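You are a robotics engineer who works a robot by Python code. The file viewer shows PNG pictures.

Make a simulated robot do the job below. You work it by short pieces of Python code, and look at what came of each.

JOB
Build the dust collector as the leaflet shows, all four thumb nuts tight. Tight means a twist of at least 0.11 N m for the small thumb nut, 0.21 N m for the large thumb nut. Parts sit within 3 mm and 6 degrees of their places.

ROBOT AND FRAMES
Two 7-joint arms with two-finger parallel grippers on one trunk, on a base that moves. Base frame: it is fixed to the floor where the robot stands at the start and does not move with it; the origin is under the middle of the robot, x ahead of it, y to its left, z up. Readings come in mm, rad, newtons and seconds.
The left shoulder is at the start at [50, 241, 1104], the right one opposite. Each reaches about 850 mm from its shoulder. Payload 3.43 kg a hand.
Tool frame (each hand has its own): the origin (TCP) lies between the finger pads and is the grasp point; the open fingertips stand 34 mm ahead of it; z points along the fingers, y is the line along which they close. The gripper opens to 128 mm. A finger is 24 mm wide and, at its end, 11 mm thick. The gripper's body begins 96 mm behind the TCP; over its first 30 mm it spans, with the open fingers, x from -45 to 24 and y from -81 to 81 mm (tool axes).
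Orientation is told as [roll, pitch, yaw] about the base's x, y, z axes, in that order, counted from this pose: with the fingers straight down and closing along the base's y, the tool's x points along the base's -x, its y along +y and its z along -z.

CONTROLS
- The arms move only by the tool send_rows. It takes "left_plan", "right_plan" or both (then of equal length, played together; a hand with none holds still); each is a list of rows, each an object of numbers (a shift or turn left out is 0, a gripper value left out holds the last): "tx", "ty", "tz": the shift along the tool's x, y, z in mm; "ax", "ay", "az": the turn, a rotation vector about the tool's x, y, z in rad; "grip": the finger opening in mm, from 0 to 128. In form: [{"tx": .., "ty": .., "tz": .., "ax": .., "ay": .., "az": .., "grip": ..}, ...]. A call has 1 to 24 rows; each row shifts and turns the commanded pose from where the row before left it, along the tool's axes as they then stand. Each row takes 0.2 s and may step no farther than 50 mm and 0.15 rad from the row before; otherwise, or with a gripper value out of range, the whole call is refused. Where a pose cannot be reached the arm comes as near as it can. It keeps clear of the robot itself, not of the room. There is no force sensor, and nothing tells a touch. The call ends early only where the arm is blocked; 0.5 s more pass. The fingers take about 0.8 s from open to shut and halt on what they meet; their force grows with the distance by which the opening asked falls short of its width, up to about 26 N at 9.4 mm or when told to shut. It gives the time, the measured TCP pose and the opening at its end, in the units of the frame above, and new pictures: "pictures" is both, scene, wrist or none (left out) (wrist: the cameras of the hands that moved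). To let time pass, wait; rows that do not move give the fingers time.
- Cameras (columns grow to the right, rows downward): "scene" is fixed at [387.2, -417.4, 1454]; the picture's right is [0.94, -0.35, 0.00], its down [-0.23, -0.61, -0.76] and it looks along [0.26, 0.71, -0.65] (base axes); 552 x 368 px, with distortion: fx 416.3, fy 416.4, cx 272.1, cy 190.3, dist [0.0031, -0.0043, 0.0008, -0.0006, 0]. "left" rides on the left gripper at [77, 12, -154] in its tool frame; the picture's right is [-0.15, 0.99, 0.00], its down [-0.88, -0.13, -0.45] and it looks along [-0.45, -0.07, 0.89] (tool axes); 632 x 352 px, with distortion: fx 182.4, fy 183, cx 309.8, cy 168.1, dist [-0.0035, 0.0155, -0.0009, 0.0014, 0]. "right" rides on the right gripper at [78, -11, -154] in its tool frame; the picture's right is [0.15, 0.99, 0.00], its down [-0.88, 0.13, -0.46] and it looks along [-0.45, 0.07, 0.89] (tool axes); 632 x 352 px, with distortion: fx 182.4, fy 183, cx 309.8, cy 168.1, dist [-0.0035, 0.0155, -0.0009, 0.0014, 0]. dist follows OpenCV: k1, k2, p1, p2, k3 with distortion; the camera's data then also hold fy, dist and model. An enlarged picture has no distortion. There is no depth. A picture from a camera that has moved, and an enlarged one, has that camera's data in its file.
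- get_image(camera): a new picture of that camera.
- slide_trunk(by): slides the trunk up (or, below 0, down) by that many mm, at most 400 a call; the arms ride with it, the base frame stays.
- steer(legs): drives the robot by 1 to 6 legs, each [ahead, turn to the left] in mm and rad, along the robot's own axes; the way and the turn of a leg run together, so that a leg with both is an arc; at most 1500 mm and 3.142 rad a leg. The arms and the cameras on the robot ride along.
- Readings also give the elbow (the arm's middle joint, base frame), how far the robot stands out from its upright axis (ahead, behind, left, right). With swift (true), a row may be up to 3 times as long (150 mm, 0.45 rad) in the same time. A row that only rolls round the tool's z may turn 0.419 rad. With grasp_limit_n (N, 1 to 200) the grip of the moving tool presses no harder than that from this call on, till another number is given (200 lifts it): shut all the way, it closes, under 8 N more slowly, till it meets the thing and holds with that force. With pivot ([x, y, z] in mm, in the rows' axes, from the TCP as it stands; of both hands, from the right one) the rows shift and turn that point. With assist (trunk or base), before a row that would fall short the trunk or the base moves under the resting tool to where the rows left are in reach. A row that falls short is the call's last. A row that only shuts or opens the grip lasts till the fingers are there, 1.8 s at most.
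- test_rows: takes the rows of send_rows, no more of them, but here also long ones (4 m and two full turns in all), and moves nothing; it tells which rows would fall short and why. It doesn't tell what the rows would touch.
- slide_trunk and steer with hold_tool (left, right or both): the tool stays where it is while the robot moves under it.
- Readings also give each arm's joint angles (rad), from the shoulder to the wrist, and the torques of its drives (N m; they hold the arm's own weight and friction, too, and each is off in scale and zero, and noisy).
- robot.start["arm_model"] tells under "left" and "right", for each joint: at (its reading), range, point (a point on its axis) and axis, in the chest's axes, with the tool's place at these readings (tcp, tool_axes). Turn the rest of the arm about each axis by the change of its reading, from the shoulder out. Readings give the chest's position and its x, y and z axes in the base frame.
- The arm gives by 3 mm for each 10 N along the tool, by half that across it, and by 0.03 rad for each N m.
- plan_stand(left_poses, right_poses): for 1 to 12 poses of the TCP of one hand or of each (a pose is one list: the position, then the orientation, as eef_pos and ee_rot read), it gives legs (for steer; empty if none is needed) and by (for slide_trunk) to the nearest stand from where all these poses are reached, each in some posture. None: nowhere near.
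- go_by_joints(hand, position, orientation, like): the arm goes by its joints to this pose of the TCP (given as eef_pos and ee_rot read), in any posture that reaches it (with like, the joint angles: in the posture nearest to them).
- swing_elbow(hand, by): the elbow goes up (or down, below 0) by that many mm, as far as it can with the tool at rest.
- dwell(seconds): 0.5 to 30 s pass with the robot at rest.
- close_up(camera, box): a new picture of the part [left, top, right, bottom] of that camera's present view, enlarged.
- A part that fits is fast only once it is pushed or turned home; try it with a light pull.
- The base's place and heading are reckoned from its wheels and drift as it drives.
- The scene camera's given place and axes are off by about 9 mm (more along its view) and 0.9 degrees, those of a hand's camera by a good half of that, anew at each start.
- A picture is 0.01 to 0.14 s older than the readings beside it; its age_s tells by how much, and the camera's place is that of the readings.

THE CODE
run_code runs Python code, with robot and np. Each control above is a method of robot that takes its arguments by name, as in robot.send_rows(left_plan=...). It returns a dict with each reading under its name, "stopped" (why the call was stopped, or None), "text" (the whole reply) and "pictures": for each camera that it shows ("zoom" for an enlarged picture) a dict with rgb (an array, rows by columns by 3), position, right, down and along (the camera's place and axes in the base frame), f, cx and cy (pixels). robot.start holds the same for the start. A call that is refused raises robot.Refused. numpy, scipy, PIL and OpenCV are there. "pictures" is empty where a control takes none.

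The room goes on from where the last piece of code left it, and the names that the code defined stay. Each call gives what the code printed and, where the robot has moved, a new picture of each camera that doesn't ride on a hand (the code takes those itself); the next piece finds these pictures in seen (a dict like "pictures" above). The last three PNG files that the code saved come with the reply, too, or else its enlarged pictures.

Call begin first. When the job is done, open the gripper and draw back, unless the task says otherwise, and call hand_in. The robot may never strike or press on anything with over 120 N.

Request:
begin()

```text
The code runs in /workdir/runs/start0.
time_s: 0.0
left_eef_pos: [330.1, 403.5, 1025.8]
left_ee_rot: [-0.001, -0.002, 0.003]
left_opening: 127.8
left_joint angles: [0.129, 2.028, 0.122, 2.016, 2.091, -1.593, 0.452]
left_joint torques: [5.32, 10.33, 5.37, -1.94, 0.03, -0.11, 0.07]
left_elbow: [51.7, 519.5, 1245.0]
right_eef_pos: [372.2, 21.9, 1084.9]
right_ee_rot: [0.0, 0.0, -0.001]
right_opening: 127.9
right_joint angles: [2.159, 0.152, -1.566, 1.525, -0.991, 1.682, -1.733]
right_joint torques: [10.88, 3.41, 4.4, -3.41, 0.03, 0.0, 0.02]
right_elbow: [309.6, -270.8, 1275.3]
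trunk travel left (down, up): [-275.0, 126.0]
robot x, y, heading: [-0.9, -1.3, 0.0]
stands out: [417.0, 280.0, 590.0, 320.0]
chest position: [0.2, 0.2, 1103.7]
chest axes: [[1.0, 0.0, 0.0], [0.0, 1.0, 0.0], [0.0, 0.0, 1.0]]
at 0 s; pictures: scene
```

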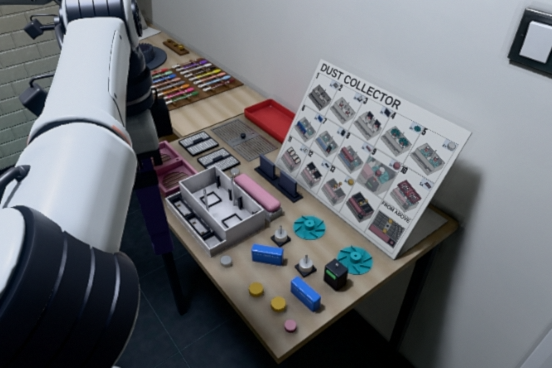

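```python
print(robot.start.keys())
for k,v in robot.start.items():
    if k not in ('pictures',): print(k, v)
r=robot.close_up(camera='scene', box=[270,50,480,265])
print(r['text'])
print({k:(v if k!='rgb' else v.shape) for k,v in r['pictures']['zoom'].items()})
r=robot.close_up(camera='scene', box=[150,110,390,345])
```

```text
dict_keys(['stopped', 'text', 'time_s', 'left_eef_pos', 'left_ee_rot', 'left_opening', 'left_joint angles', 'left_joint torques', 'left_elbow', 'right_eef_pos', 'right_ee_rot', 'right_opening', 'right_joint angles', 'right_joint torques', 'right_elbow', 'trunk travel left (down, up)', 'robot x, y, heading', 'stands out', 'chest position', 'chest axes', 'pictures', 'arm_model'])
stopped None
text time_s: 0.0
left_eef_pos: [330.1, 403.5, 1025.8]
left_ee_rot: [-0.001, -0.002, 0.003]
left_opening: 127.8
left_joint angles: [0.129, 2.028, 0.122, 2.016, 2.091, -1.593, 0.452]
left_joint torques: [5.32, 10.33, 5.37, -1.94, 0.03, -0.11, 0.07]
left_elbow: [51.7, 519.5, 1245.0]
right_eef_pos: [372.2, 21.9, 1084.9]
right_ee_rot: [0.0, 0.0, -0.001]
right_opening: 127.9
right_joint angles: [2.159, 0.152, -1.566, 1.525, -0.991, 1.682, -1.733]
right_joint torques: [10.88, 3.41, 4.4, -3.41, 0.03, 0.0, 0.02]
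right_elbow: [309.6, -270.8, 1275.3]
trunk travel left (down, up): [-275.0, 126.0]
robot x, y, heading: [-0.9, -1.3, 0.0]
stands out: [417.0, 280.0, 590.0, 320.0]
chest position: [0.2, 0.2, 1103.7]
chest axes: [[1.0, 0.0, 0.0], [0.0, 1.0, 0.0], [0.0, 0.0, 1.0]]
time_s 0.0
left_eef_pos [330.1, 403.5, 1025.8]
left_ee_rot [-0.001, -0.002, 0.003]
left_opening 127.8
left_joint angles [0.129, 2.028, 0.122, 2.016, 2.091, -1.593, 0.452]
left_joint torques [5.32, 10.33, 5.37, -1.94, 0.03, -0.11, 0.07]
left_elbow [51.7, 519.5, 1245.0]
right_eef_pos [372.2, 21.9, 1084.9]
right_ee_rot [0.0, 0.0, -0.001]
right_opening 127.9
right_joint angles [2.159, 0.152, -1.566, 1.525, -0.991, 1.682, -1.733]
right_joint torques [10.88, 3.41, 4.4, -3.41, 0.03, 0.0, 0.02]
right_elbow [309.6, -270.8, 1275.3]
trunk travel left (down, up) [-275.0, 126.0]
robot x, y, heading [-0.9, -1.3, 0.0]
stands out [417.0, 280.0, 590.0, 320.0]
chest position [0.2, 0.2, 1103.7]
chest axes [[1.0, 0.0, 0.0], [0.0, 1.0, 0.0], [0.0, 0.0, 1.0]]
arm_model {'left': {'at': [0.12863, 2.02772, 0.12182, 2.01673, 2.09003, -1.59366, 0.45221], 'range': [[-1.15192, 2.96706], [-0.40143, 2.56563], [-2.56563, 2.56563], [0.03491, 2.51327], [-2.86234, 2.86234], [-2.00713, 2.00713], [-3.00197, 3.00197]], 'point': [[50.0, 176.7, 0.0], [50.0, 241.1, 0.0], [44.7, 324.6, 40.7], [51.9, 518.3, 140.4], [145.6, 492.2, 152.6], [329.2, 403.4, 157.4], [329.3, 403.4, 102.4]], 'axis': [[0.0, -1.0, 0.0], [0.9917, 0.0, 0.1282], [0.0566, -0.8974, -0.4376], [0.2347, 0.438, -0.8678], [-0.8999, 0.4354, -0.0237], [-0.4355, -0.9002, -0.0002], [-0.0009, 0.0002, 1.0]], 'slides': [False, False, False, False, False, False, False], 'tcp': [329.4, 403.3, -78.6], 'tool_axes': [[-1.0, -0.0016, -0.0009], [-0.0016, 1.0, -0.0002], [0.0009, -0.0002, -1.0]]}, 'right': {'at':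 [2.15897, 0.15167, -1.56643, 1.52507, -0.99205, 1.68197, -1.73241], 'range': [[-1.15192, 2.96706], [-0.40143, 2.56563], [-2.56563, 2.56563], [0.03491, 2.51327], [-2.86234, 2.86234], [-2.00713, 2.00713], [-3.00197, 3.00197]], 'point': [[50.0, -176.8, 0.0], [50.0, -241.2, 0.0], [126.5, -255.2, 51.0], [307.4, -268.2, 171.8], [339.2, -178.0, 193.5], [371.9, 22.0, 216.4], [372.0, 22.1, 161.4]], 'axis': [[0.0, -1.0, 0.0], [0.5549, 0.0, -0.8319], [0.8224, -0.151, 0.5485], [-0.5554, -0.0043, 0.8315], [0.1607, 0.9806, 0.1125], [-0.9868, 0.1618, -0.0005], [0.0007, 0.0014, -1.0]], 'slides': [False, False, False, False, False, False, False], 'tcp': [372.1, 22.4, -19.6], 'tool_axes': [[-1.0, 0.001, -0.0007], [0.001, 1.0, 0.0014], [0.0007, 0.0014, -1.0]]}}
1.73 times; it has an f, cx and cy of its own
{'position': array([ 387.2, -417.4, 1454. ]), 'right': array([ 0.9379, -0.347 ,  0.    ]), 'down': array([-0.2262, -0.6115, -0.7582]), 'along': array([ 0.2631,  0.7111, -0.652 ]), 'f': 720.2, 'cx': 97.6, 'cy': 243.0, 'age_s': 0.121, 'rgb': (372, 552, 3)}
at 0 s; pictures: 002_zoom.png, 003_zoom.png
```

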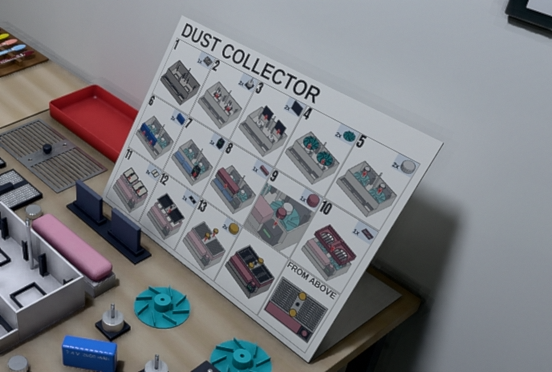

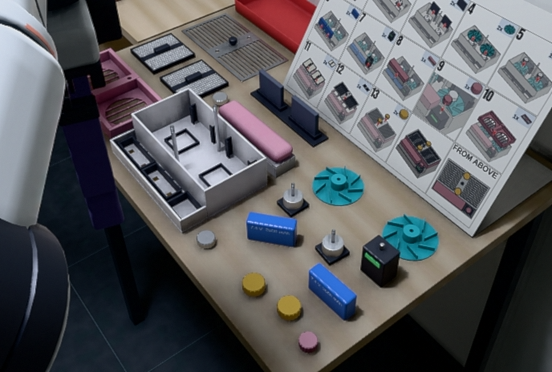

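```python
import cv2
from PIL import Image
def save(a,name): Image.fromarray(np.ascontiguousarray(a)).save(name)
def zoom(cam,box):
    r=robot.close_up(camera=cam, box=list(box)); return r['pictures']['zoom']
z1=zoom('scene',[300,70,392,131]); z2=zoom('scene',[365,100,457,180]); z3=zoom('scene',[285,115,377,176])
print(z1['rgb'].shape,z2['rgb'].shape)
```

```text
(372, 552, 3) (372, 552, 3)
at 0 s; pictures: 004_zoom.png, 005_zoom.png, 006_zoom.png
```

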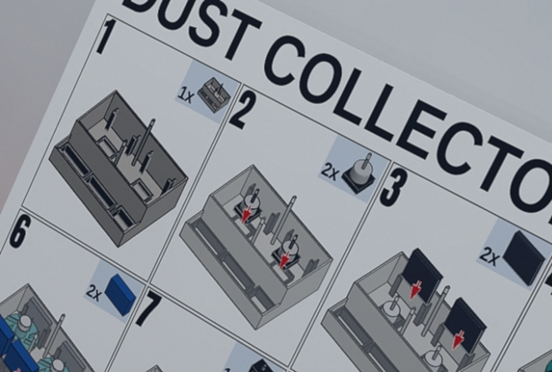

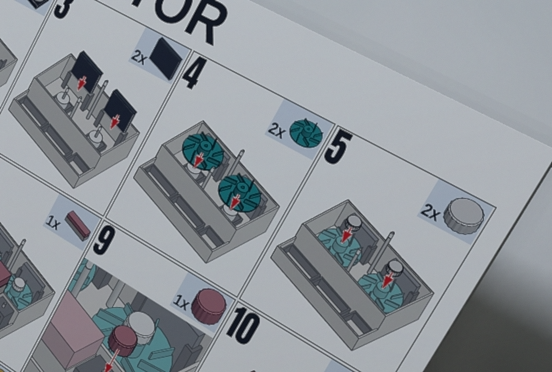

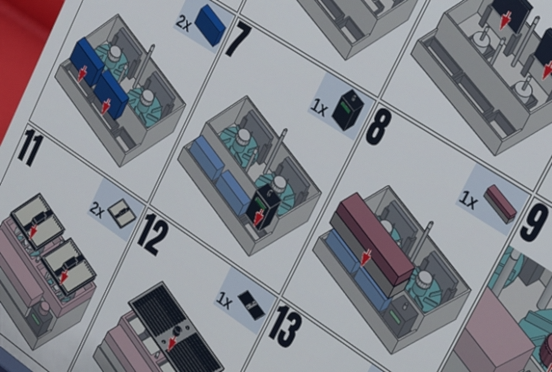

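```python
SC=robot.start['pictures']['scene']
print({k:(v if k!='rgb' else v.shape) for k,v in SC.items()})
def mosaic(cam,box,S=6,full=(552,368)):
    # returns an image in ideal pinhole coords scaled S
    x0,y0,x1,y1=box
    W,H=full
    bw,bh=W/S,H/S
    tiles=[]
    xs=np.arange(x0,x1,bw-4); ys=np.arange(y0,y1,bh-4)
    for y in ys:
        for x in xs:
            xx=min(x,W-bw); yy=min(y,H-bh)
            tiles.append(zoom(cam,[float(xx),float(yy),float(xx+bw),float(yy+bh)]))
    return tiles
tiles=mosaic('scene',(270,52,475,262))
print(len(tiles),[ (t['f'],t['cx'],t['cy']) for t in tiles])
def stitch(tiles,f,cx,cy,W,H):
    out=np.zeros((H,W,3),np.uint8)
    for t in tiles:
        s=f/t['f']
        M=np.array([[s,0,cx-s*t['cx']],[0,s,cy-s*t['cy']]])
        w=cv2.warpAffine(t['rgb'],M,(W,H),flags=cv2.INTER_CUBIC)
        m=cv2.warpAffine(np.full(t['rgb'].shape[:2],255,np.uint8),M,(W,H),flags=cv2.INTER_NEAREST)
        m=cv2.erode(m,np.ones((5,5),np.uint8))
        out[m>0]=w[m>0]
    return out
big=stitch(tiles,416.3*6,272.1*6,190.3*6,552*6,368*6)
src=np.float32([[321,59],[472,132],[394,258.5],[275.5,165.5]])*6
dst=np.float32([[20,20],[1780,20],[1780,1280],[20,1280]])
Hm=cv2.getPerspectiveTransform(src,dst)
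leaf=cv2.warpPerspective(big,Hm,(1800,1300),flags=cv2.INTER_CUBIC)
save(leaf,'leaf.png')
save(cv2.resize(leaf[:, :1100][120:1300],None,fx=1.2,fy=1.2),'leafL.png')
save(cv2.resize(leaf[:, 700:][120:1300],None,fx=1.2,fy=1.2),'leafR.png')
```

```text
{'position': array([ 387.2, -417.4, 1454. ]), 'right': array([ 0.9379, -0.347 ,  0.    ]), 'down': array([-0.2262, -0.6115, -0.7582]), 'along': array([ 0.2631,  0.7111, -0.652 ]), 'f': 416.3, 'cx': 272.1, 'cy': 190.3, 'fy': 416.4, 'dist': array([ 0.0031, -0.0043,  0.0008, -0.0006,  0.    ]), 'model': 'radial', 'age_s': 0.121, 'rgb': (368, 552, 3)}
12 [(2495.7, 12.3, 831.6), (2493.5, -514.9, 831.3), (2491.2, -1041.7, 831.2), (2498.0, 12.3, 488.1), (2495.7, -515.4, 487.9), (2491.2, -1041.2, 487.6), (2498.0, 12.3, 143.8), (2495.7, -515.4, 144.1), (2493.5, -1042.1, 144.6), (2498.0, 12.3, -199.8), (2495.7, -514.9, -199.2), (2493.5, -1041.6, -198.6)]
at 0 s; pictures: leaf.png, leafL.png, leafR.png
```

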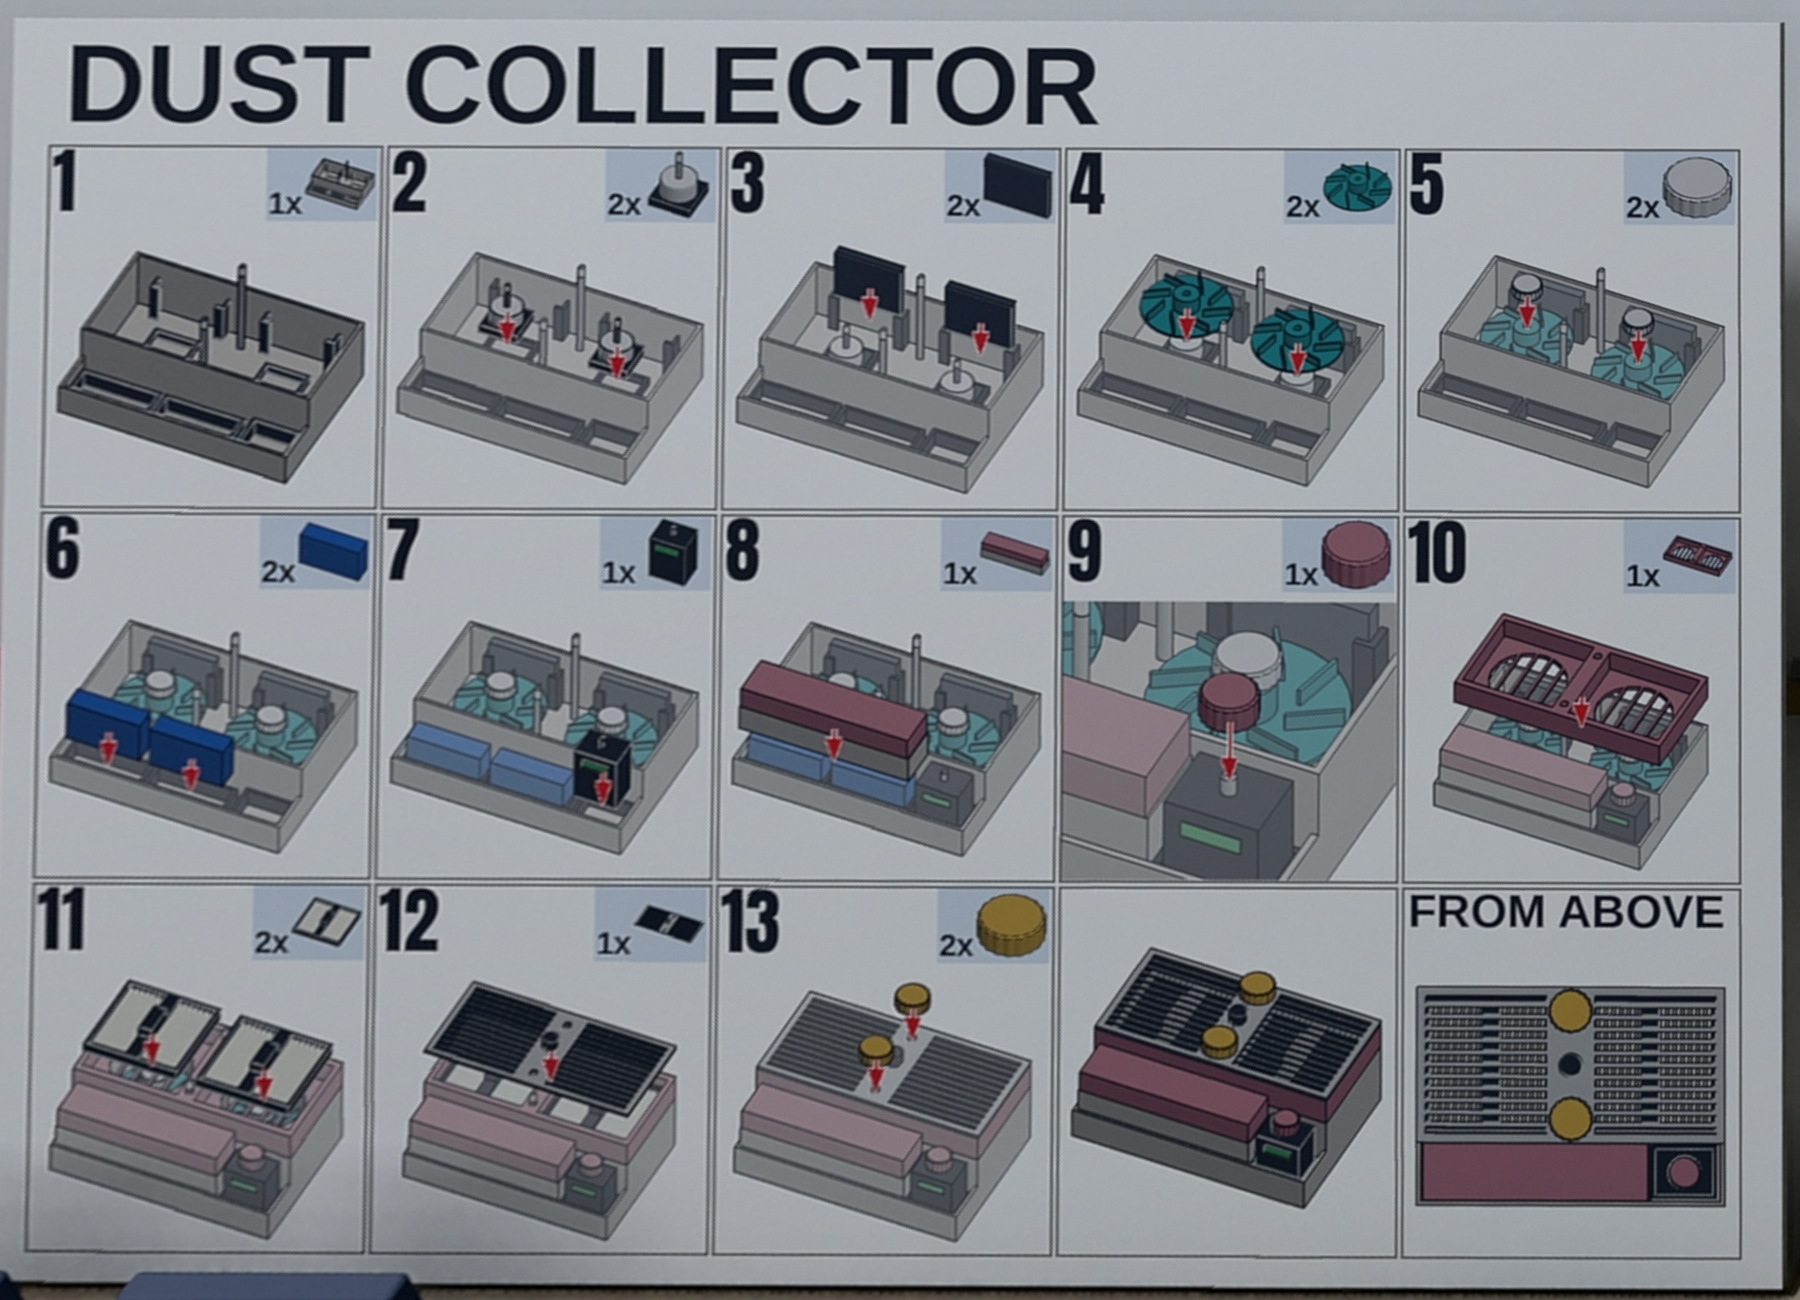

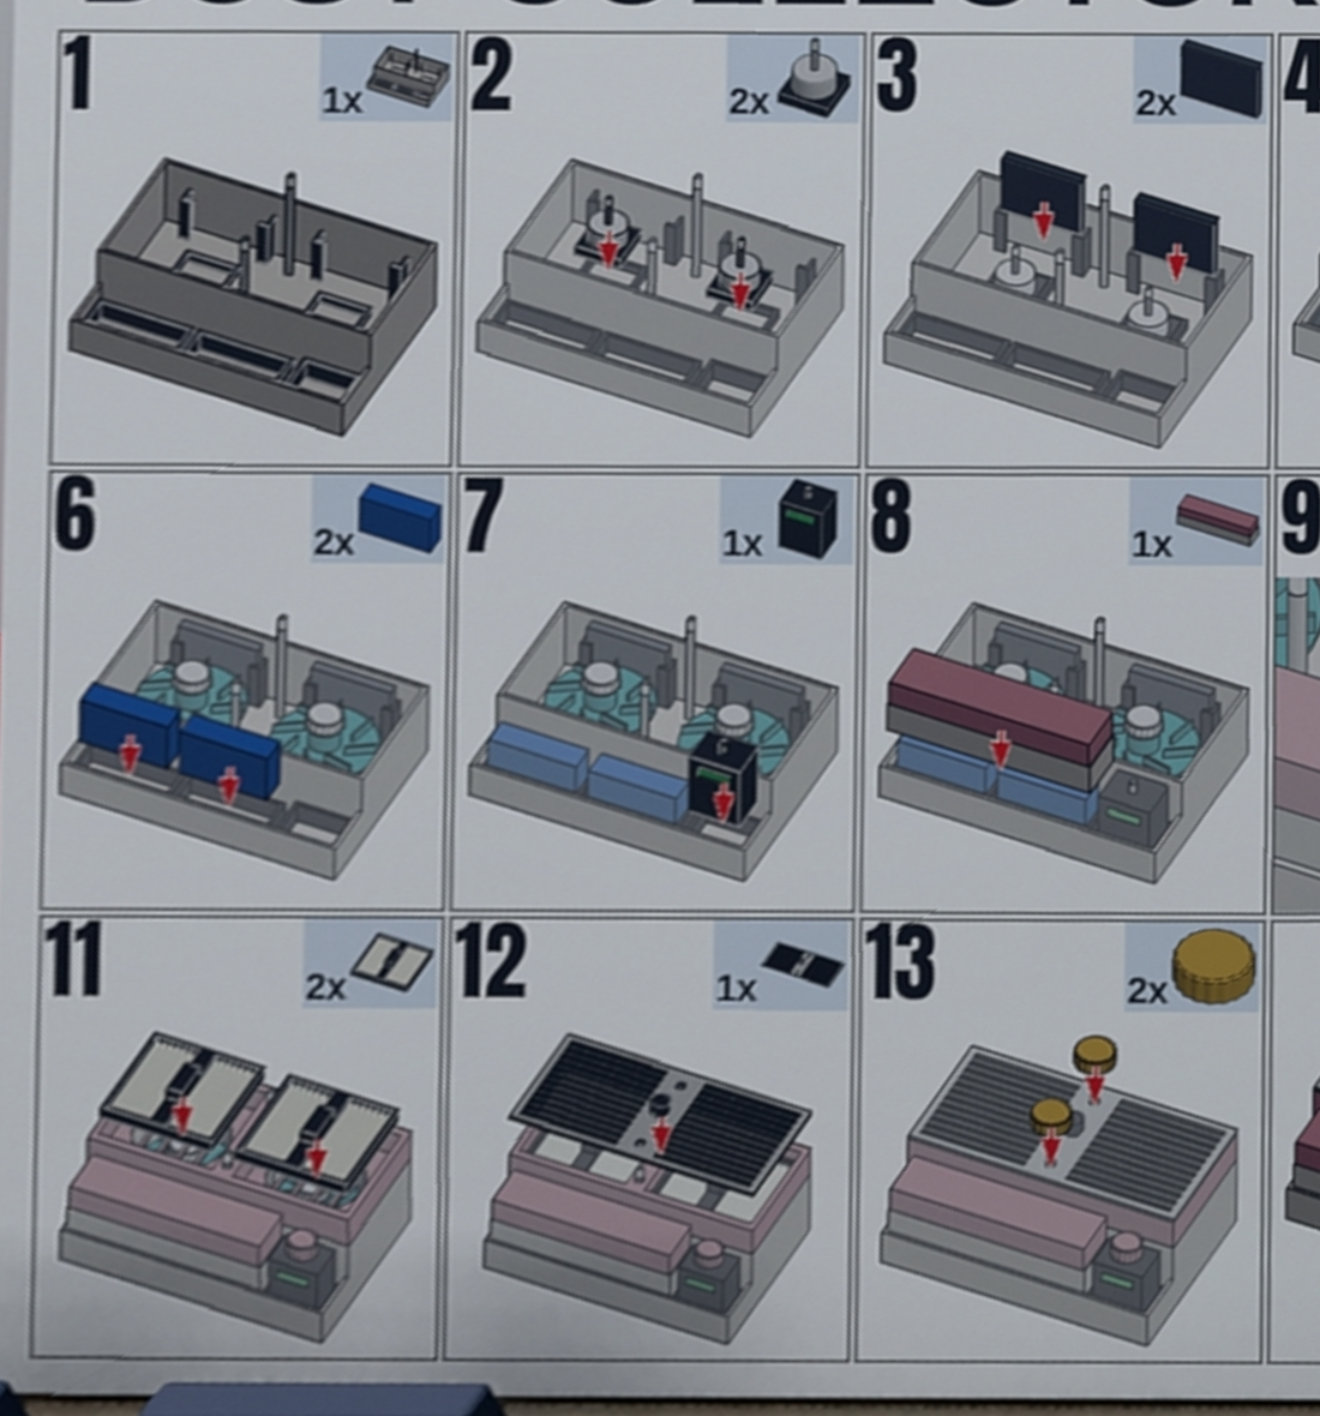

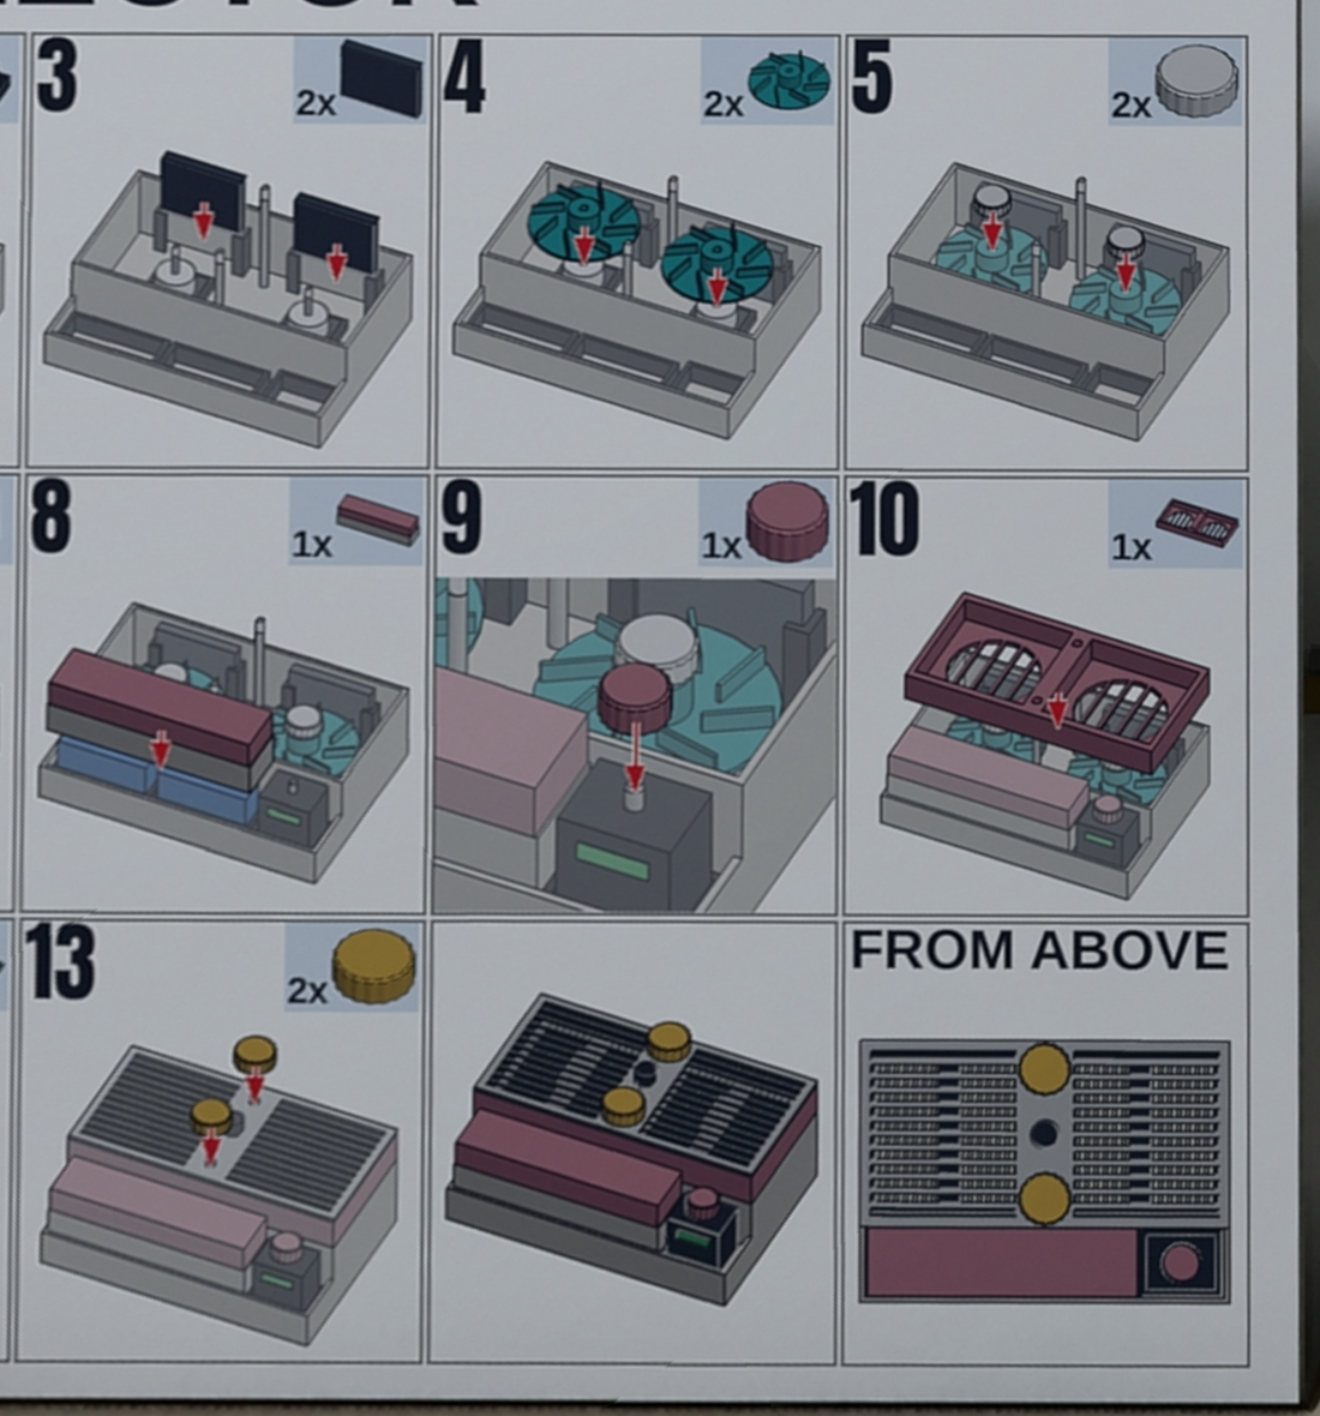

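```python
tiles=mosaic('scene',(140,100,385,345))
big2=stitch(tiles,416.3*6,272.1*6,190.3*6,552*6,368*6)
save(big2[100*6:345*6,140*6:390*6],'parts.png')
a=robot.get_image(camera='left'); b=robot.get_image(camera='right')
print(a['text'][-400:])
print({k:(v if k!='rgb' else v.shape) for k,v in a['pictures']['left'].items()})
save(cv2.resize(a['pictures']['left']['rgb'],None,fx=2,fy=2),'l.png');save(cv2.resize(b['pictures']['right']['rgb'],None,fx=2,fy=2),'r.png')
```

```text
taken
{'position': array([ 252.4,  414.5, 1179.4]), 'right': array([1.454e-01, 9.894e-01, 7.000e-04]), 'down': array([ 0.8803, -0.1297,  0.4562]), 'along': array([ 0.4515, -0.0658, -0.8898]), 'f': 182.4, 'cx': 309.8, 'cy': 168.1, 'fy': 183.0, 'dist': array([-0.0035,  0.0155, -0.0009,  0.0014,  0.    ]), 'model': 'radial', 'age_s': 0.115, 'rgb': (352, 632, 3)}
at 0 s; pictures: parts.png, l.png, r.png
```

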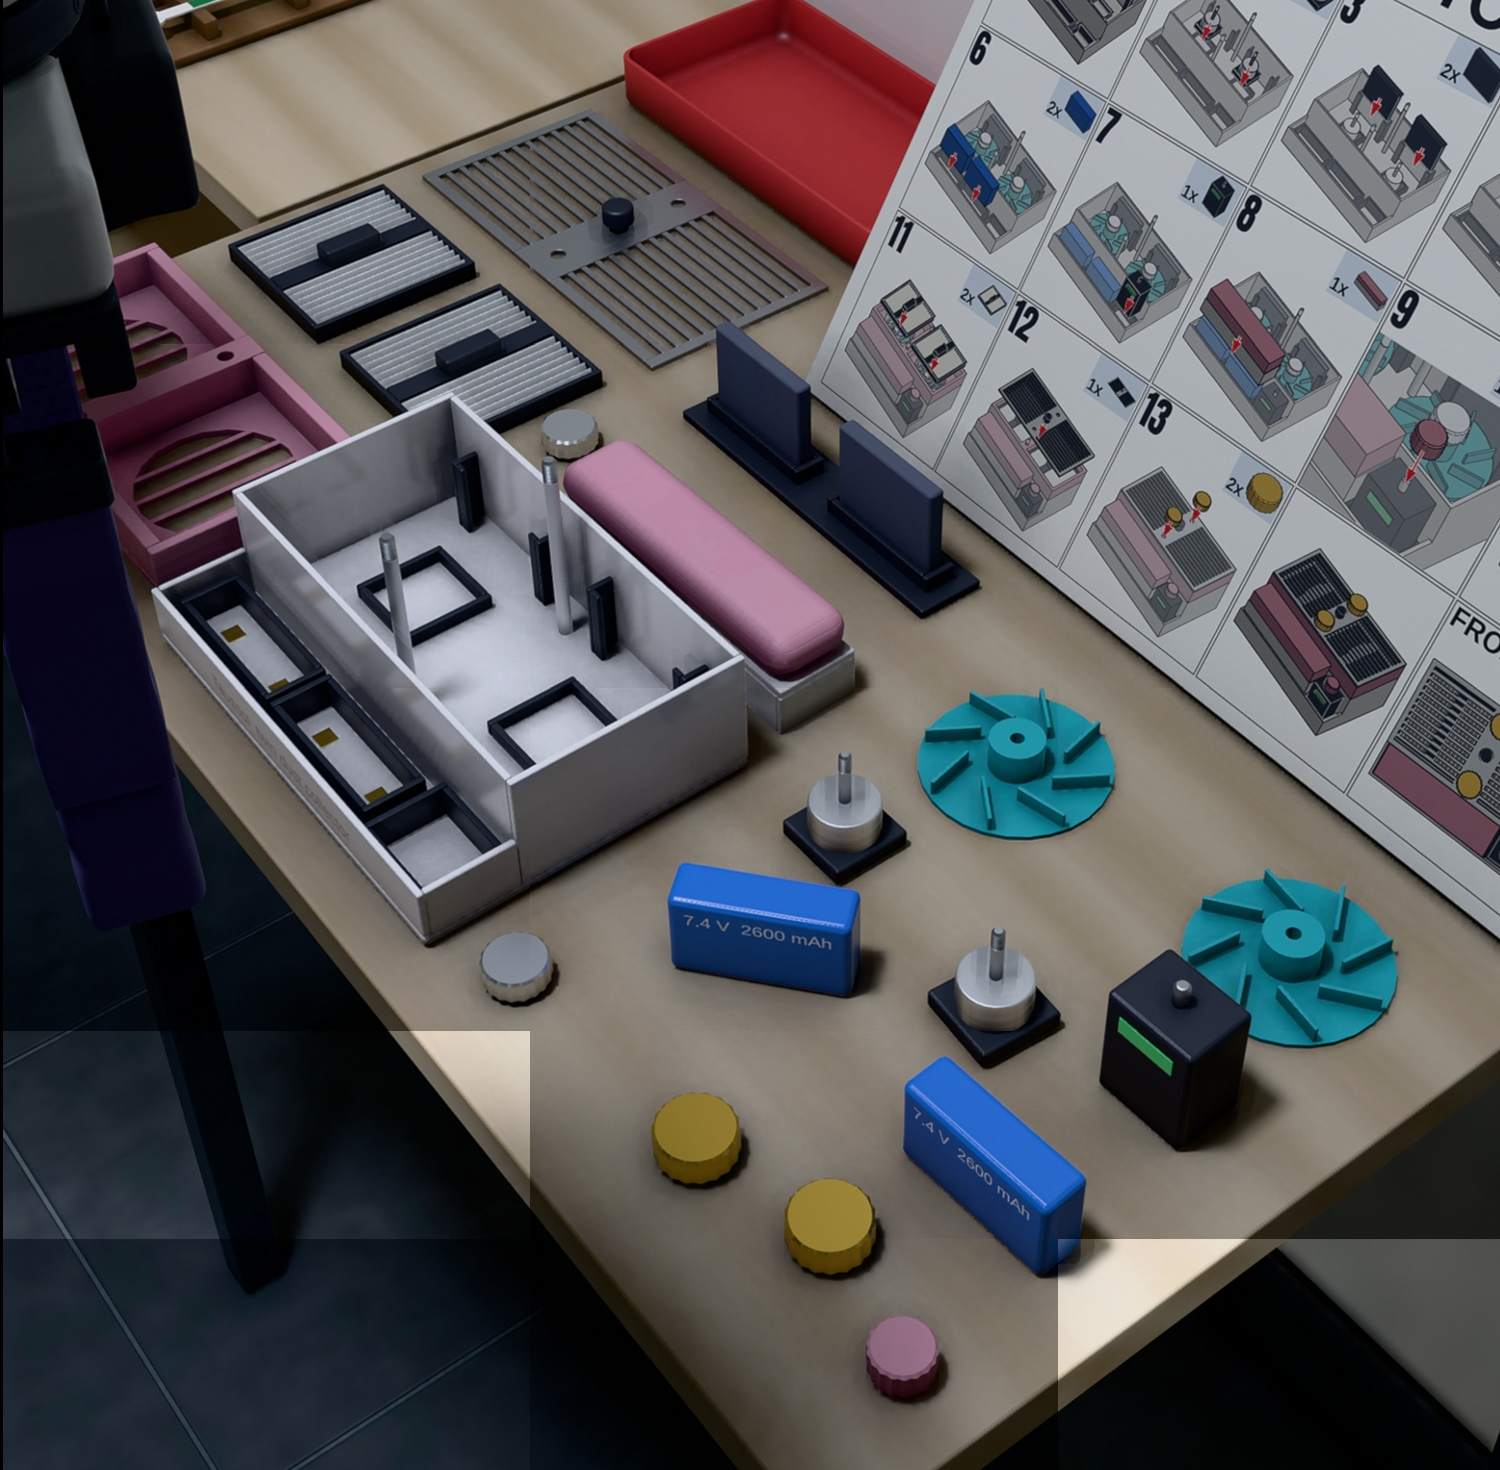

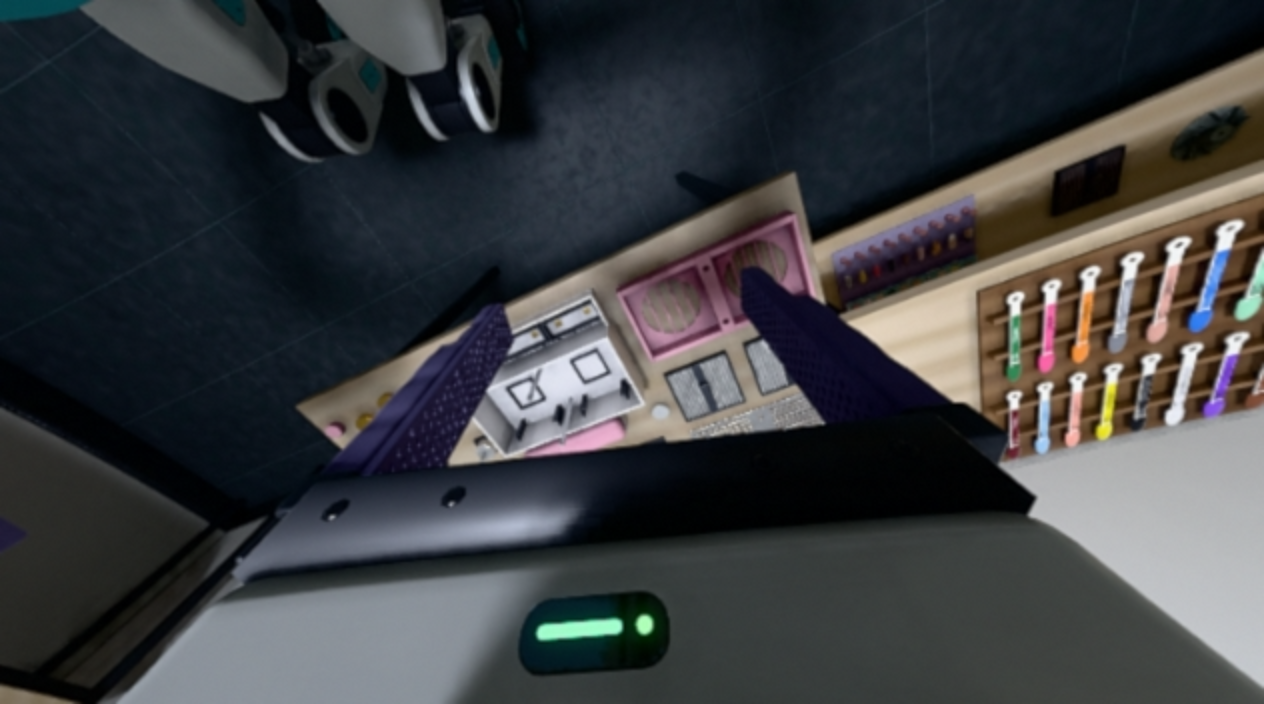

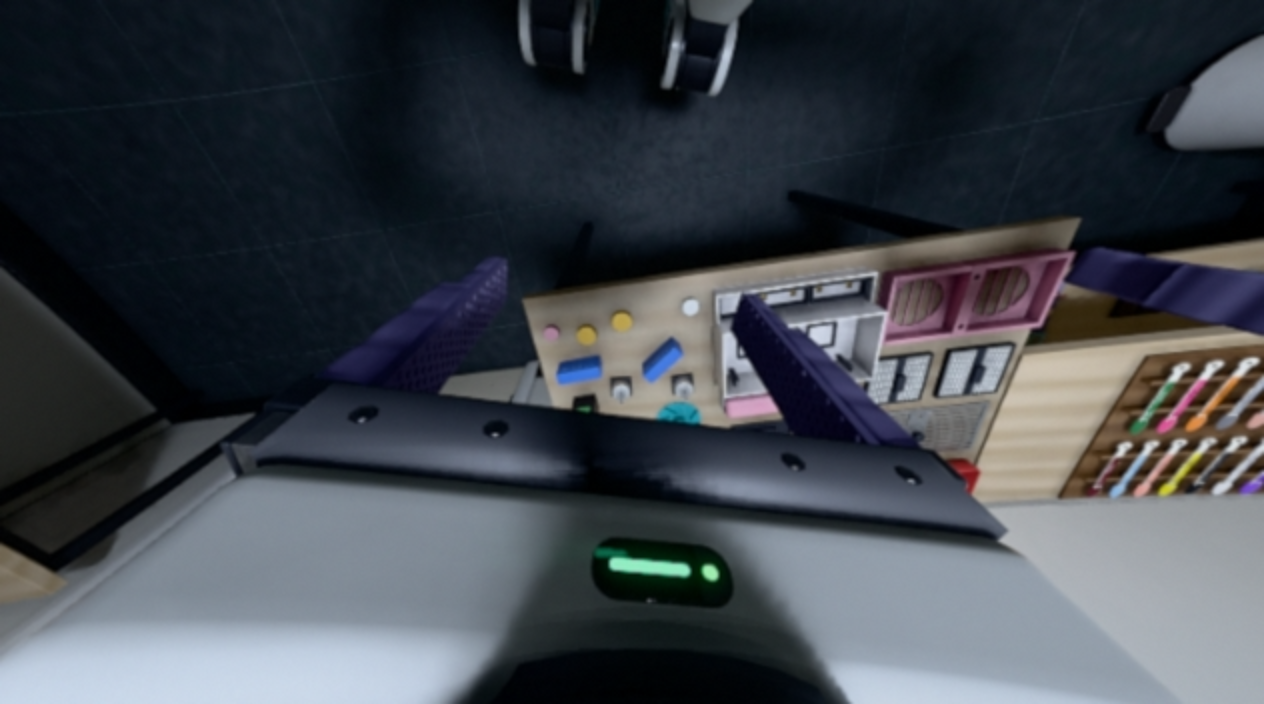

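```python
from scipy.spatial.transform import Rotation as Rot
from scipy.optimize import least_squares
np.set_printoptions(precision=2,suppress=True,linewidth=160)
def camR(c): 
    M=np.array([c['right'],c['down'],c['along']],float).T
    U,_,Vt=np.linalg.svd(M); return U@Vt
def Kof(c): return np.array([[c['f'],0,c['cx']],[0,c.get('fy',c['f']),c['cy']],[0,0,1.]])
def ray(c,uv):
    d=c.get('dist',None)
    p=cv2.undistortPoints(np.array([[uv]],float),Kof(c),None if d is None else np.array(d,float))[0,0]
    v=camR(c)@np.array([p[0],p[1],1.]); return np.array(c['position'],float),v/np.linalg.norm(v)
def proj(c,P):
    P=np.atleast_2d(np.array(P,float)); Q=(P-np.array(c['position'],float))@camR(c)
    d=c.get('dist',None)
    uv,_=cv2.projectPoints(Q,np.zeros(3),np.zeros(3),Kof(c),None if d is None else np.array(d,float))
    return uv[:,0,:]
def onz(c,uv,z):
    o,v=ray(c,uv); return o+v*(z-o[2])/v[2]
def tri(obs):
    A=np.zeros((3,3));b=np.zeros(3);rs=[]
    for c,uv in obs:
        o,v=ray(c,uv);M=np.eye(3)-np.outer(v,v);A+=M;b+=M@o;rs.append((o,M))
    p=np.linalg.solve(A,b); return p,[round(float(np.linalg.norm(M@(p-o))),2) for o,M in rs]
L0=a['pictures']['left'];R0=b['pictures']['right']
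def sp(x,y): return (140+x/6,100+y/6)
print('corner',tri([(SC,(279,362)),(R0,(523/2,298/2)),(L0,(297/2,405/2))]))
print('pinknob',tri([(SC,sp(902,1345)),(R0,(551/2,332/2)),(L0,(334/2,430/2))]))
print('snut1',tri([(SC,sp(517,960)),(R0,(690/2,306/2))]))
print('snut2',tri([(SC,sp(570,430)),(L0,(660/2,411/2))]))
print('far corner',tri([(R0,(1080/2,218/2)),(L0,(796/2,173/2))]))
print('box corner',tri([(SC,sp(153,590)),(R0,(877/2,271/2)),(L0,(593/2,289/2))]))
```

```text
corner (array([511.09, -94.04, 754.81]), [11.27, 10.72, 0.78])
pinknob (array([550.69, -46.62, 773.18]), [13.73, 12.52, 2.16])
snut1 (array([482.62, 139.05, 774.54]), [11.93, 11.93])
snut2 (array([590.95, 425.21, 772.03]), [5.97, 5.97])
far corner (array([300.43, 599.91, 744.61]), [4.0, 4.0])
box corner (array([394.34, 364.31, 782.68]), [13.93, 9.37, 4.83])
at 0 s; pictures: none, as the robot has not moved
```

```python
import time
print('wheels',onz(R0,(555/2,70/2),60),onz(R0,(700/2,95/2),60),onz(L0,(320/2,160/2),60),onz(L0,(460/2,138/2),60))
th=np.radians(17)
def uvf(p): return np.array([p[0]*np.cos(th)+p[1]*np.sin(th),-p[0]*np.sin(th)+p[1]*np.cos(th),p[2]])
pts={'corner':((279,362),750),'hFL':(sp(153,590),780),'hFR':(sp(425,900),780),'hBR':(sp(745,655),815),'hBL':(sp(453,395),815),'imp2':(sp(1293,935),770),'imp1':(sp(1017,738),770),'knob':(sp(902,1345),765),'grille':(sp(618,208),770),'board1':(sp(765,355),795),'board2':(sp(890,455),795),'filt1':(sp(350,240),765),'leafTL':((321,59),1000),'leafBR':((394,258),750),'leafBL':((275.5,165.5),750)}
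for k,(uv,z) in pts.items():
    p=onz(SC,uv,z); print(k,p,uvf(p))
print('legs',uvf(onz(R0,(588/2,226/2),0)),uvf(onz(R0,(793/2,194/2),0)))
```

```text
wheels [ 140.96 -184.34   60.  ] [139.42 207.35  60.  ] [ 164.49 -405.24   60.  ] [166.06  -7.5   60.  ]
corner [522.69 -86.27 750.  ] [ 474.62 -235.32  750.  ]
hFL [406.16 379.5  780.  ] [499.37 244.16 780.  ]
hFR [469.39 180.3  780.  ] [501.6   35.19 780.  ]
hBR [605.97 225.01 815.  ] [645.27  38.01 815.  ]
hBL [543.84 418.06 815.  ] [642.31 240.78 815.  ]
imp2 [755.6   66.29 770.  ] [ 741.97 -157.52  770.  ]
imp1 [704.04 190.07 770.  ] [728.85 -24.08 770.  ]
knob [565.35 -33.09 765.  ] [ 530.97 -196.93  765.  ]
grille [670.12 597.48 770.  ] [815.52 375.45 770.  ]
board1 [685.7  424.65 795.  ] [779.9  205.61 795.  ]
board2 [711.12 339.73 795.  ] [779.38 116.97 795.  ]
filt1 [540.01 623.28 765.  ] [698.65 438.16 765.  ]
leafTL [ 876.37  532.08 1000.  ] [ 993.64  252.61 1000.  ]
leafBR [842.18  45.91 750.  ] [ 818.8  -202.33  750.  ]
leafBL [716.94 446.52 750.  ] [816.17 217.4  750.  ]
legs [ 494.95 -213.46    0.  ] [497.52 447.88   0.  ]
at 0 s; pictures: none, as the robot has not moved
```

```python
RD=np.diag([-1.,1,-1])
ST={'r':robot.start}
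def upd(r):
    if 'left_eef_pos' in r: ST['r']=r
    if r.get('stopped'): print('STOPPED:',r['stopped'])
    return r
def rpy2R(e): return Rot.from_euler('xyz',e).as_matrix()@RD
def R2rpy(R): return Rot.from_matrix(R@RD).as_euler('xyz')
def pose(h,r=None):
    r=r or ST['r']; return np.array(r[h+'_eef_pos'],float),rpy2R(r[h+'_ee_rot'])
def mkrows(p0,R0,p1,R1,step=40.,astep=0.13,nmin=1):
    rv=Rot.from_matrix(R0.T@R1).as_rotvec()
    n=int(max(nmin,np.ceil(np.linalg.norm(p1-p0)/step),np.ceil(np.linalg.norm(rv)/astep)))
    rows=[];R=R0.copy();dR=Rot.from_rotvec(rv/n).as_matrix()
    for i in range(n):
        t=R.T@((p1-p0)/n);a=rv/n
        rows.append(dict(tx=float(t[0]),ty=float(t[1]),tz=float(t[2]),ax=float(a[0]),ay=float(a[1]),az=float(a[2])));R=R@dR
    return rows
def send(h,rows,**kw):
    r=None
    for i in range(0,len(rows),24):
        r=upd(robot.send_rows(**{h+'_plan':rows[i:i+24]},**kw))
        if r.get('stopped'): break
    return r
def move(h,p=None,R=None,step=40.,astep=0.13,grip=None,**kw):
    p0,R0=pose(h)
    p1=p0 if p is None else np.array(p,float); R1=R0 if R is None else (rpy2R(R) if np.ndim(R)==1 else R)
    rows=mkrows(p0,R0,p1,R1,step,astep)
    if grip is not None: rows[0]['grip']=float(grip)
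    return send(h,rows,**kw)
def show(h=None):
    r=ST['r']
    for k in ([h] if h else ['left','right']):
        print(k,np.array(r[k+'_eef_pos']),'rpy',r[k+'_ee_rot'],'open',r[k+'_opening'],'q',np.array(r[k+'_joint angles']),'elb',r[k+'_elbow'])
def img(cam):
    return robot.get_image(camera=cam)['pictures'][cam]
r=move('right',[372,22,1085],[0,0.75,0])
print(r['text'])
c=img('right'); save(cv2.resize(c['rgb'],None,fx=2,fy=2),'r.png'); R1c=c
```

```text
time_s: 2.1
left_eef_pos: [330.2, 403.3, 1026.0]
left_ee_rot: [-0.001, -0.001, 0.003]
left_opening: 127.8
left_joint angles: [0.127, 2.028, 0.122, 2.018, 2.089, -1.593, 0.452]
left_joint torques: [5.78, 9.63, 5.16, -1.75, -0.02, -0.05, 0.08]
left_elbow: [51.7, 519.5, 1245.0]
right_eef_pos: [372.4, 21.7, 1085.2]
right_ee_rot: [0.004, 0.75, 0.002]
right_opening: 127.9
right_joint angles: [2.21, -0.19, -2.349, 0.864, 0.003, 2.012, -2.332]
right_joint torques: [12.7, 4.94, 2.0, -4.22, 0.45, 0.45, 0.02]
right_elbow: [301.4, -169.3, 1274.3]
right joints allow a turn about the tool's z of: [5.411, -0.698]
trunk travel left (down, up): [-275.0, 126.0]
robot x, y, heading: [-0.9, -1.3, 0.0]
stands out: [591.0, 280.0, 590.0, 301.0]
chest position: [0.2, -0.1, 1103.9]
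chest axes: [[1.0, -0.0001, -0.0001], [0.0001, 1.0, 0.0003], [0.0001, -0.0003, 1.0]]
at 2 s; pictures: scene, r.png
```

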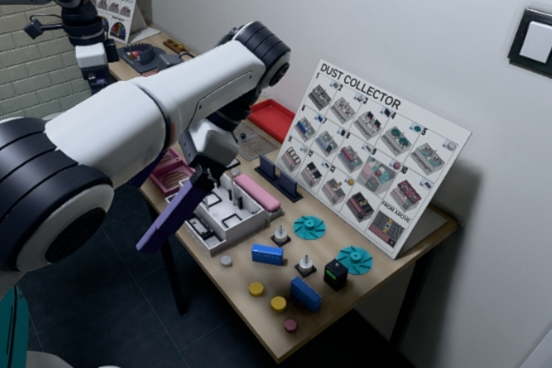

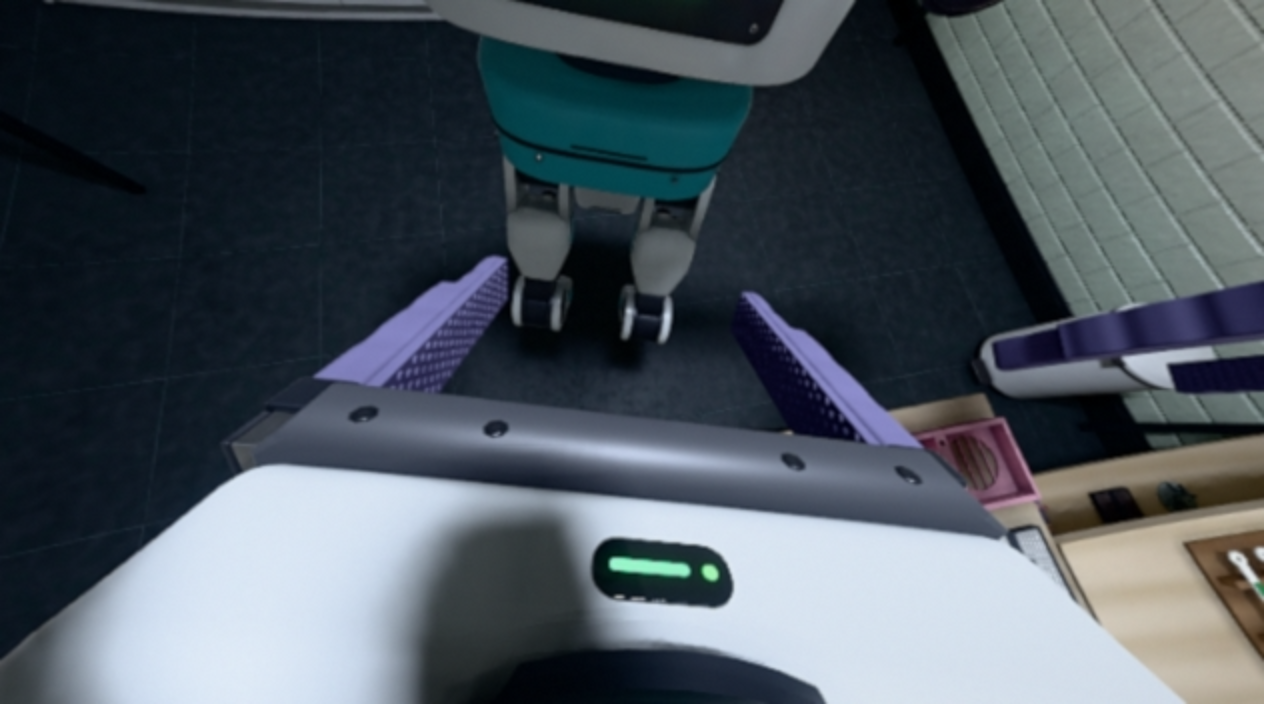

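```python
for uv in [(905,10),(1050,310),(1120,410),(985,370),(145,190)]:
    print(uv,onz(R1c,(uv[0]/2,uv[1]/2),0))
r=move('right',[330,-100,1060],[0,0,0]); show()
def fuv(u,v,z): return [u*np.cos(th)-v*np.sin(th),u*np.sin(th)+v*np.cos(th),z]
lp=[fuv(815,375,790)+[0,0,th],fuv(700,440,780)+[0,0,th],fuv(560,370,780)+[0,0,th],fuv(590,140,900)+[0,0,th],fuv(780,205,820)+[0,0,th],fuv(780,117,820)+[0,0,th]]
rp=[fuv(742,-157,790)+[0,0,th],fuv(530,-197,790)+[0,0,th],fuv(590,190,790)+[0,0,th],fuv(520,200,800)+[0,0,th],fuv(590,140,950)+[0,0,th]]
r=robot.plan_stand(left_poses=lp,right_poses=rp); print(r['text'])
```

```text
(905, 10) [-1853.21  1367.3      0.  ]
(1050, 310) [-285.23 1826.65    0.  ]
(1120, 410) [  91.22 1995.      0.  ]
(985, 370) [   3.94 1507.85    0.  ]
(145, 190) [ -222.62 -1539.09     0.  ]
left [ 330.1  403.8 1025.7] rpy [-0.003, -0.002, 0.003] open 127.8 q [ 0.13  2.03  0.12  2.02  2.09 -1.59  0.45] elb [51.7, 519.5, 1245.0]
right [ 330.1  -99.8 1060.5] rpy [0.002, -0.008, -0.002] open 127.9 q [ 2.65  0.46 -2.11  1.99 -0.68  1.33 -2.  ] elb [194.0, -363.2, 1349.7]
legs: [[0.0, 0.588], [270.4, 0.0], [0.0, -0.326]]
by: 0.0
at 4 s; pictures: scene
```

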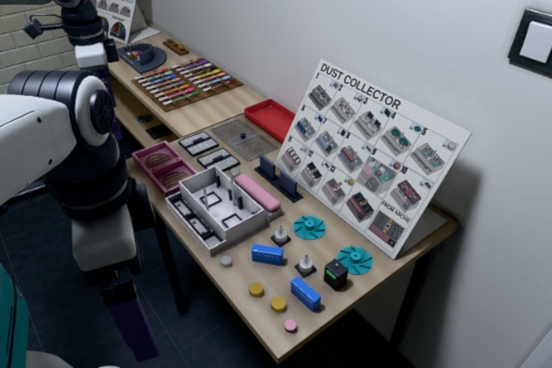

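```python
r=upd(robot.steer(legs=[[0,0.803],[257,0],[0,-0.506]])); print(r['text'])
```

```text
time_s: 9.2
left_eef_pos: [380.9, 660.4, 1026.0]
left_ee_rot: [0.0, 0.0, 0.286]
left_opening: 127.8
left_joint angles: [0.126, 2.028, 0.124, 2.018, 2.091, -1.592, 0.454]
left_joint torques: [5.85, 9.68, 5.3, -1.78, 0.03, -0.08, 0.07]
left_elbow: [81.7, 690.5, 1243.9]
right_eef_pos: [523.3, 179.8, 1060.2]
right_ee_rot: [-0.005, -0.002, 0.284]
right_opening: 127.9
right_joint angles: [2.648, 0.452, -2.112, 1.981, -0.672, 1.335, -2.004]
right_joint torques: [7.36, 0.85, 2.64, -4.77, 0.0, 0.05, -0.04]
right_elbow: [465.2, -112.3, 1352.9]
trunk travel left (down, up): [-275.0, 126.0]
robot x, y, heading: [175.9, 180.4, 0.283]
stands out: [375.0, 280.0, 590.0, 429.0]
chest position: [177.8, 180.6, 1104.2]
chest axes: [[0.9596, 0.2812, -0.0001], [-0.2812, 0.9596, 0.0001], [0.0001, 0.0, 1.0]]
at 9 s; pictures: scene
```

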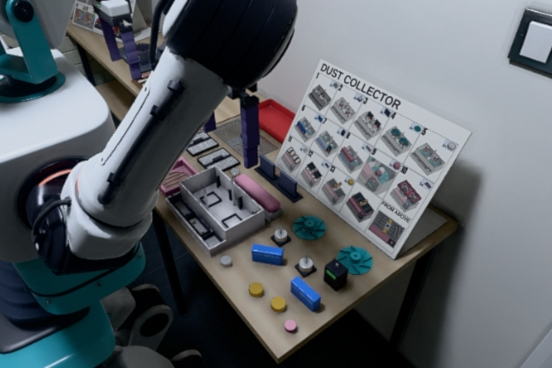

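```python
TH=0.284; OW=np.array([176.,180.,0]); RW=Rot.from_euler('z',TH).as_matrix()
def toW(p): return RW.T@(np.array(p,float)-OW)
def toB(p): return RW@np.array(p,float)+OW
def pose(h,r=None):
    r=r or ST['r']; return toW(r[h+'_eef_pos']),RW.T@rpy2R(r[h+'_ee_rot'])
def camW(c):
    c=dict(c); c['position']=toW(c['position'])
    for k in ('right','down','along'): c[k]=RW.T@np.array(c[k],float)
    return c
def show(h=None):
    r=ST['r']
    for k in ([h] if h else ['left','right']):
        p,R=pose(k)
        print(k,p,'rpy',np.round(R2rpy(R),3).tolist(),'open',r[k+'_opening'],'q',np.array(r[k+'_joint angles']),'elb',toW(r[k+'_elbow']).round(0))
def img(cam): return camW(robot.get_image(camera=cam)['pictures'][cam])
def zoom(cam,box):
    r=robot.close_up(camera=cam, box=[float(x) for x in box]); c=camW(r['pictures']['zoom']); c['cam']=cam
    if cam!='scene': c['tp'],c['tR']=pose(cam)
    return c
show()
r=move('right',[400,0,930],[0,0,0]); show('right')
t=time.time()
c=img('right'); print(time.time()-t); save(cv2.resize(c['rgb'],None,fx=2,fy=2),'r.png')
t=time.time(); z=zoom('right',[210,80,420,197]); print(time.time()-t,z['rgb'].shape,z['f'],z['cx'],z['cy'])
save(cv2.resize(z['rgb'],None,fx=2,fy=2),'z.png')
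print(z['tR'].T@(z['position']-z['tp']), z['tR'].T@camR(z))
```

```text
left [ 331.3   403.74 1026.  ] rpy [0.0, 0.0, 0.002] open 127.8 q [ 0.13  2.03  0.12  2.02  2.09 -1.59  0.45] elb [  53.  516. 1244.]
right [ 333.33  -97.5  1060.2 ] rpy [-0.005, -0.002, -0.0] open 127.9 q [ 2.65  0.45 -2.11  1.98 -0.67  1.33 -2.  ] elb [ 196. -362. 1353.]
right [399.2   -2.45 927.3 ] rpy [-0.004, 0.004, 0.002] open 127.9 q [ 2.26  0.09 -2.15  1.73 -0.87  1.09 -1.9 ] elb [ 299. -249. 1293.]
1.6459388732910156
1.7404730319976807 (351, 632, 3) 549.2 301.1 264.1
[  78.93  -10.31 -153.35] [[ 0.15 -0.88 -0.45]
 [ 0.99  0.13  0.07]
 [-0.   -0.46  0.89]]
at 11 s; pictures: scene, r.png, z.png
```

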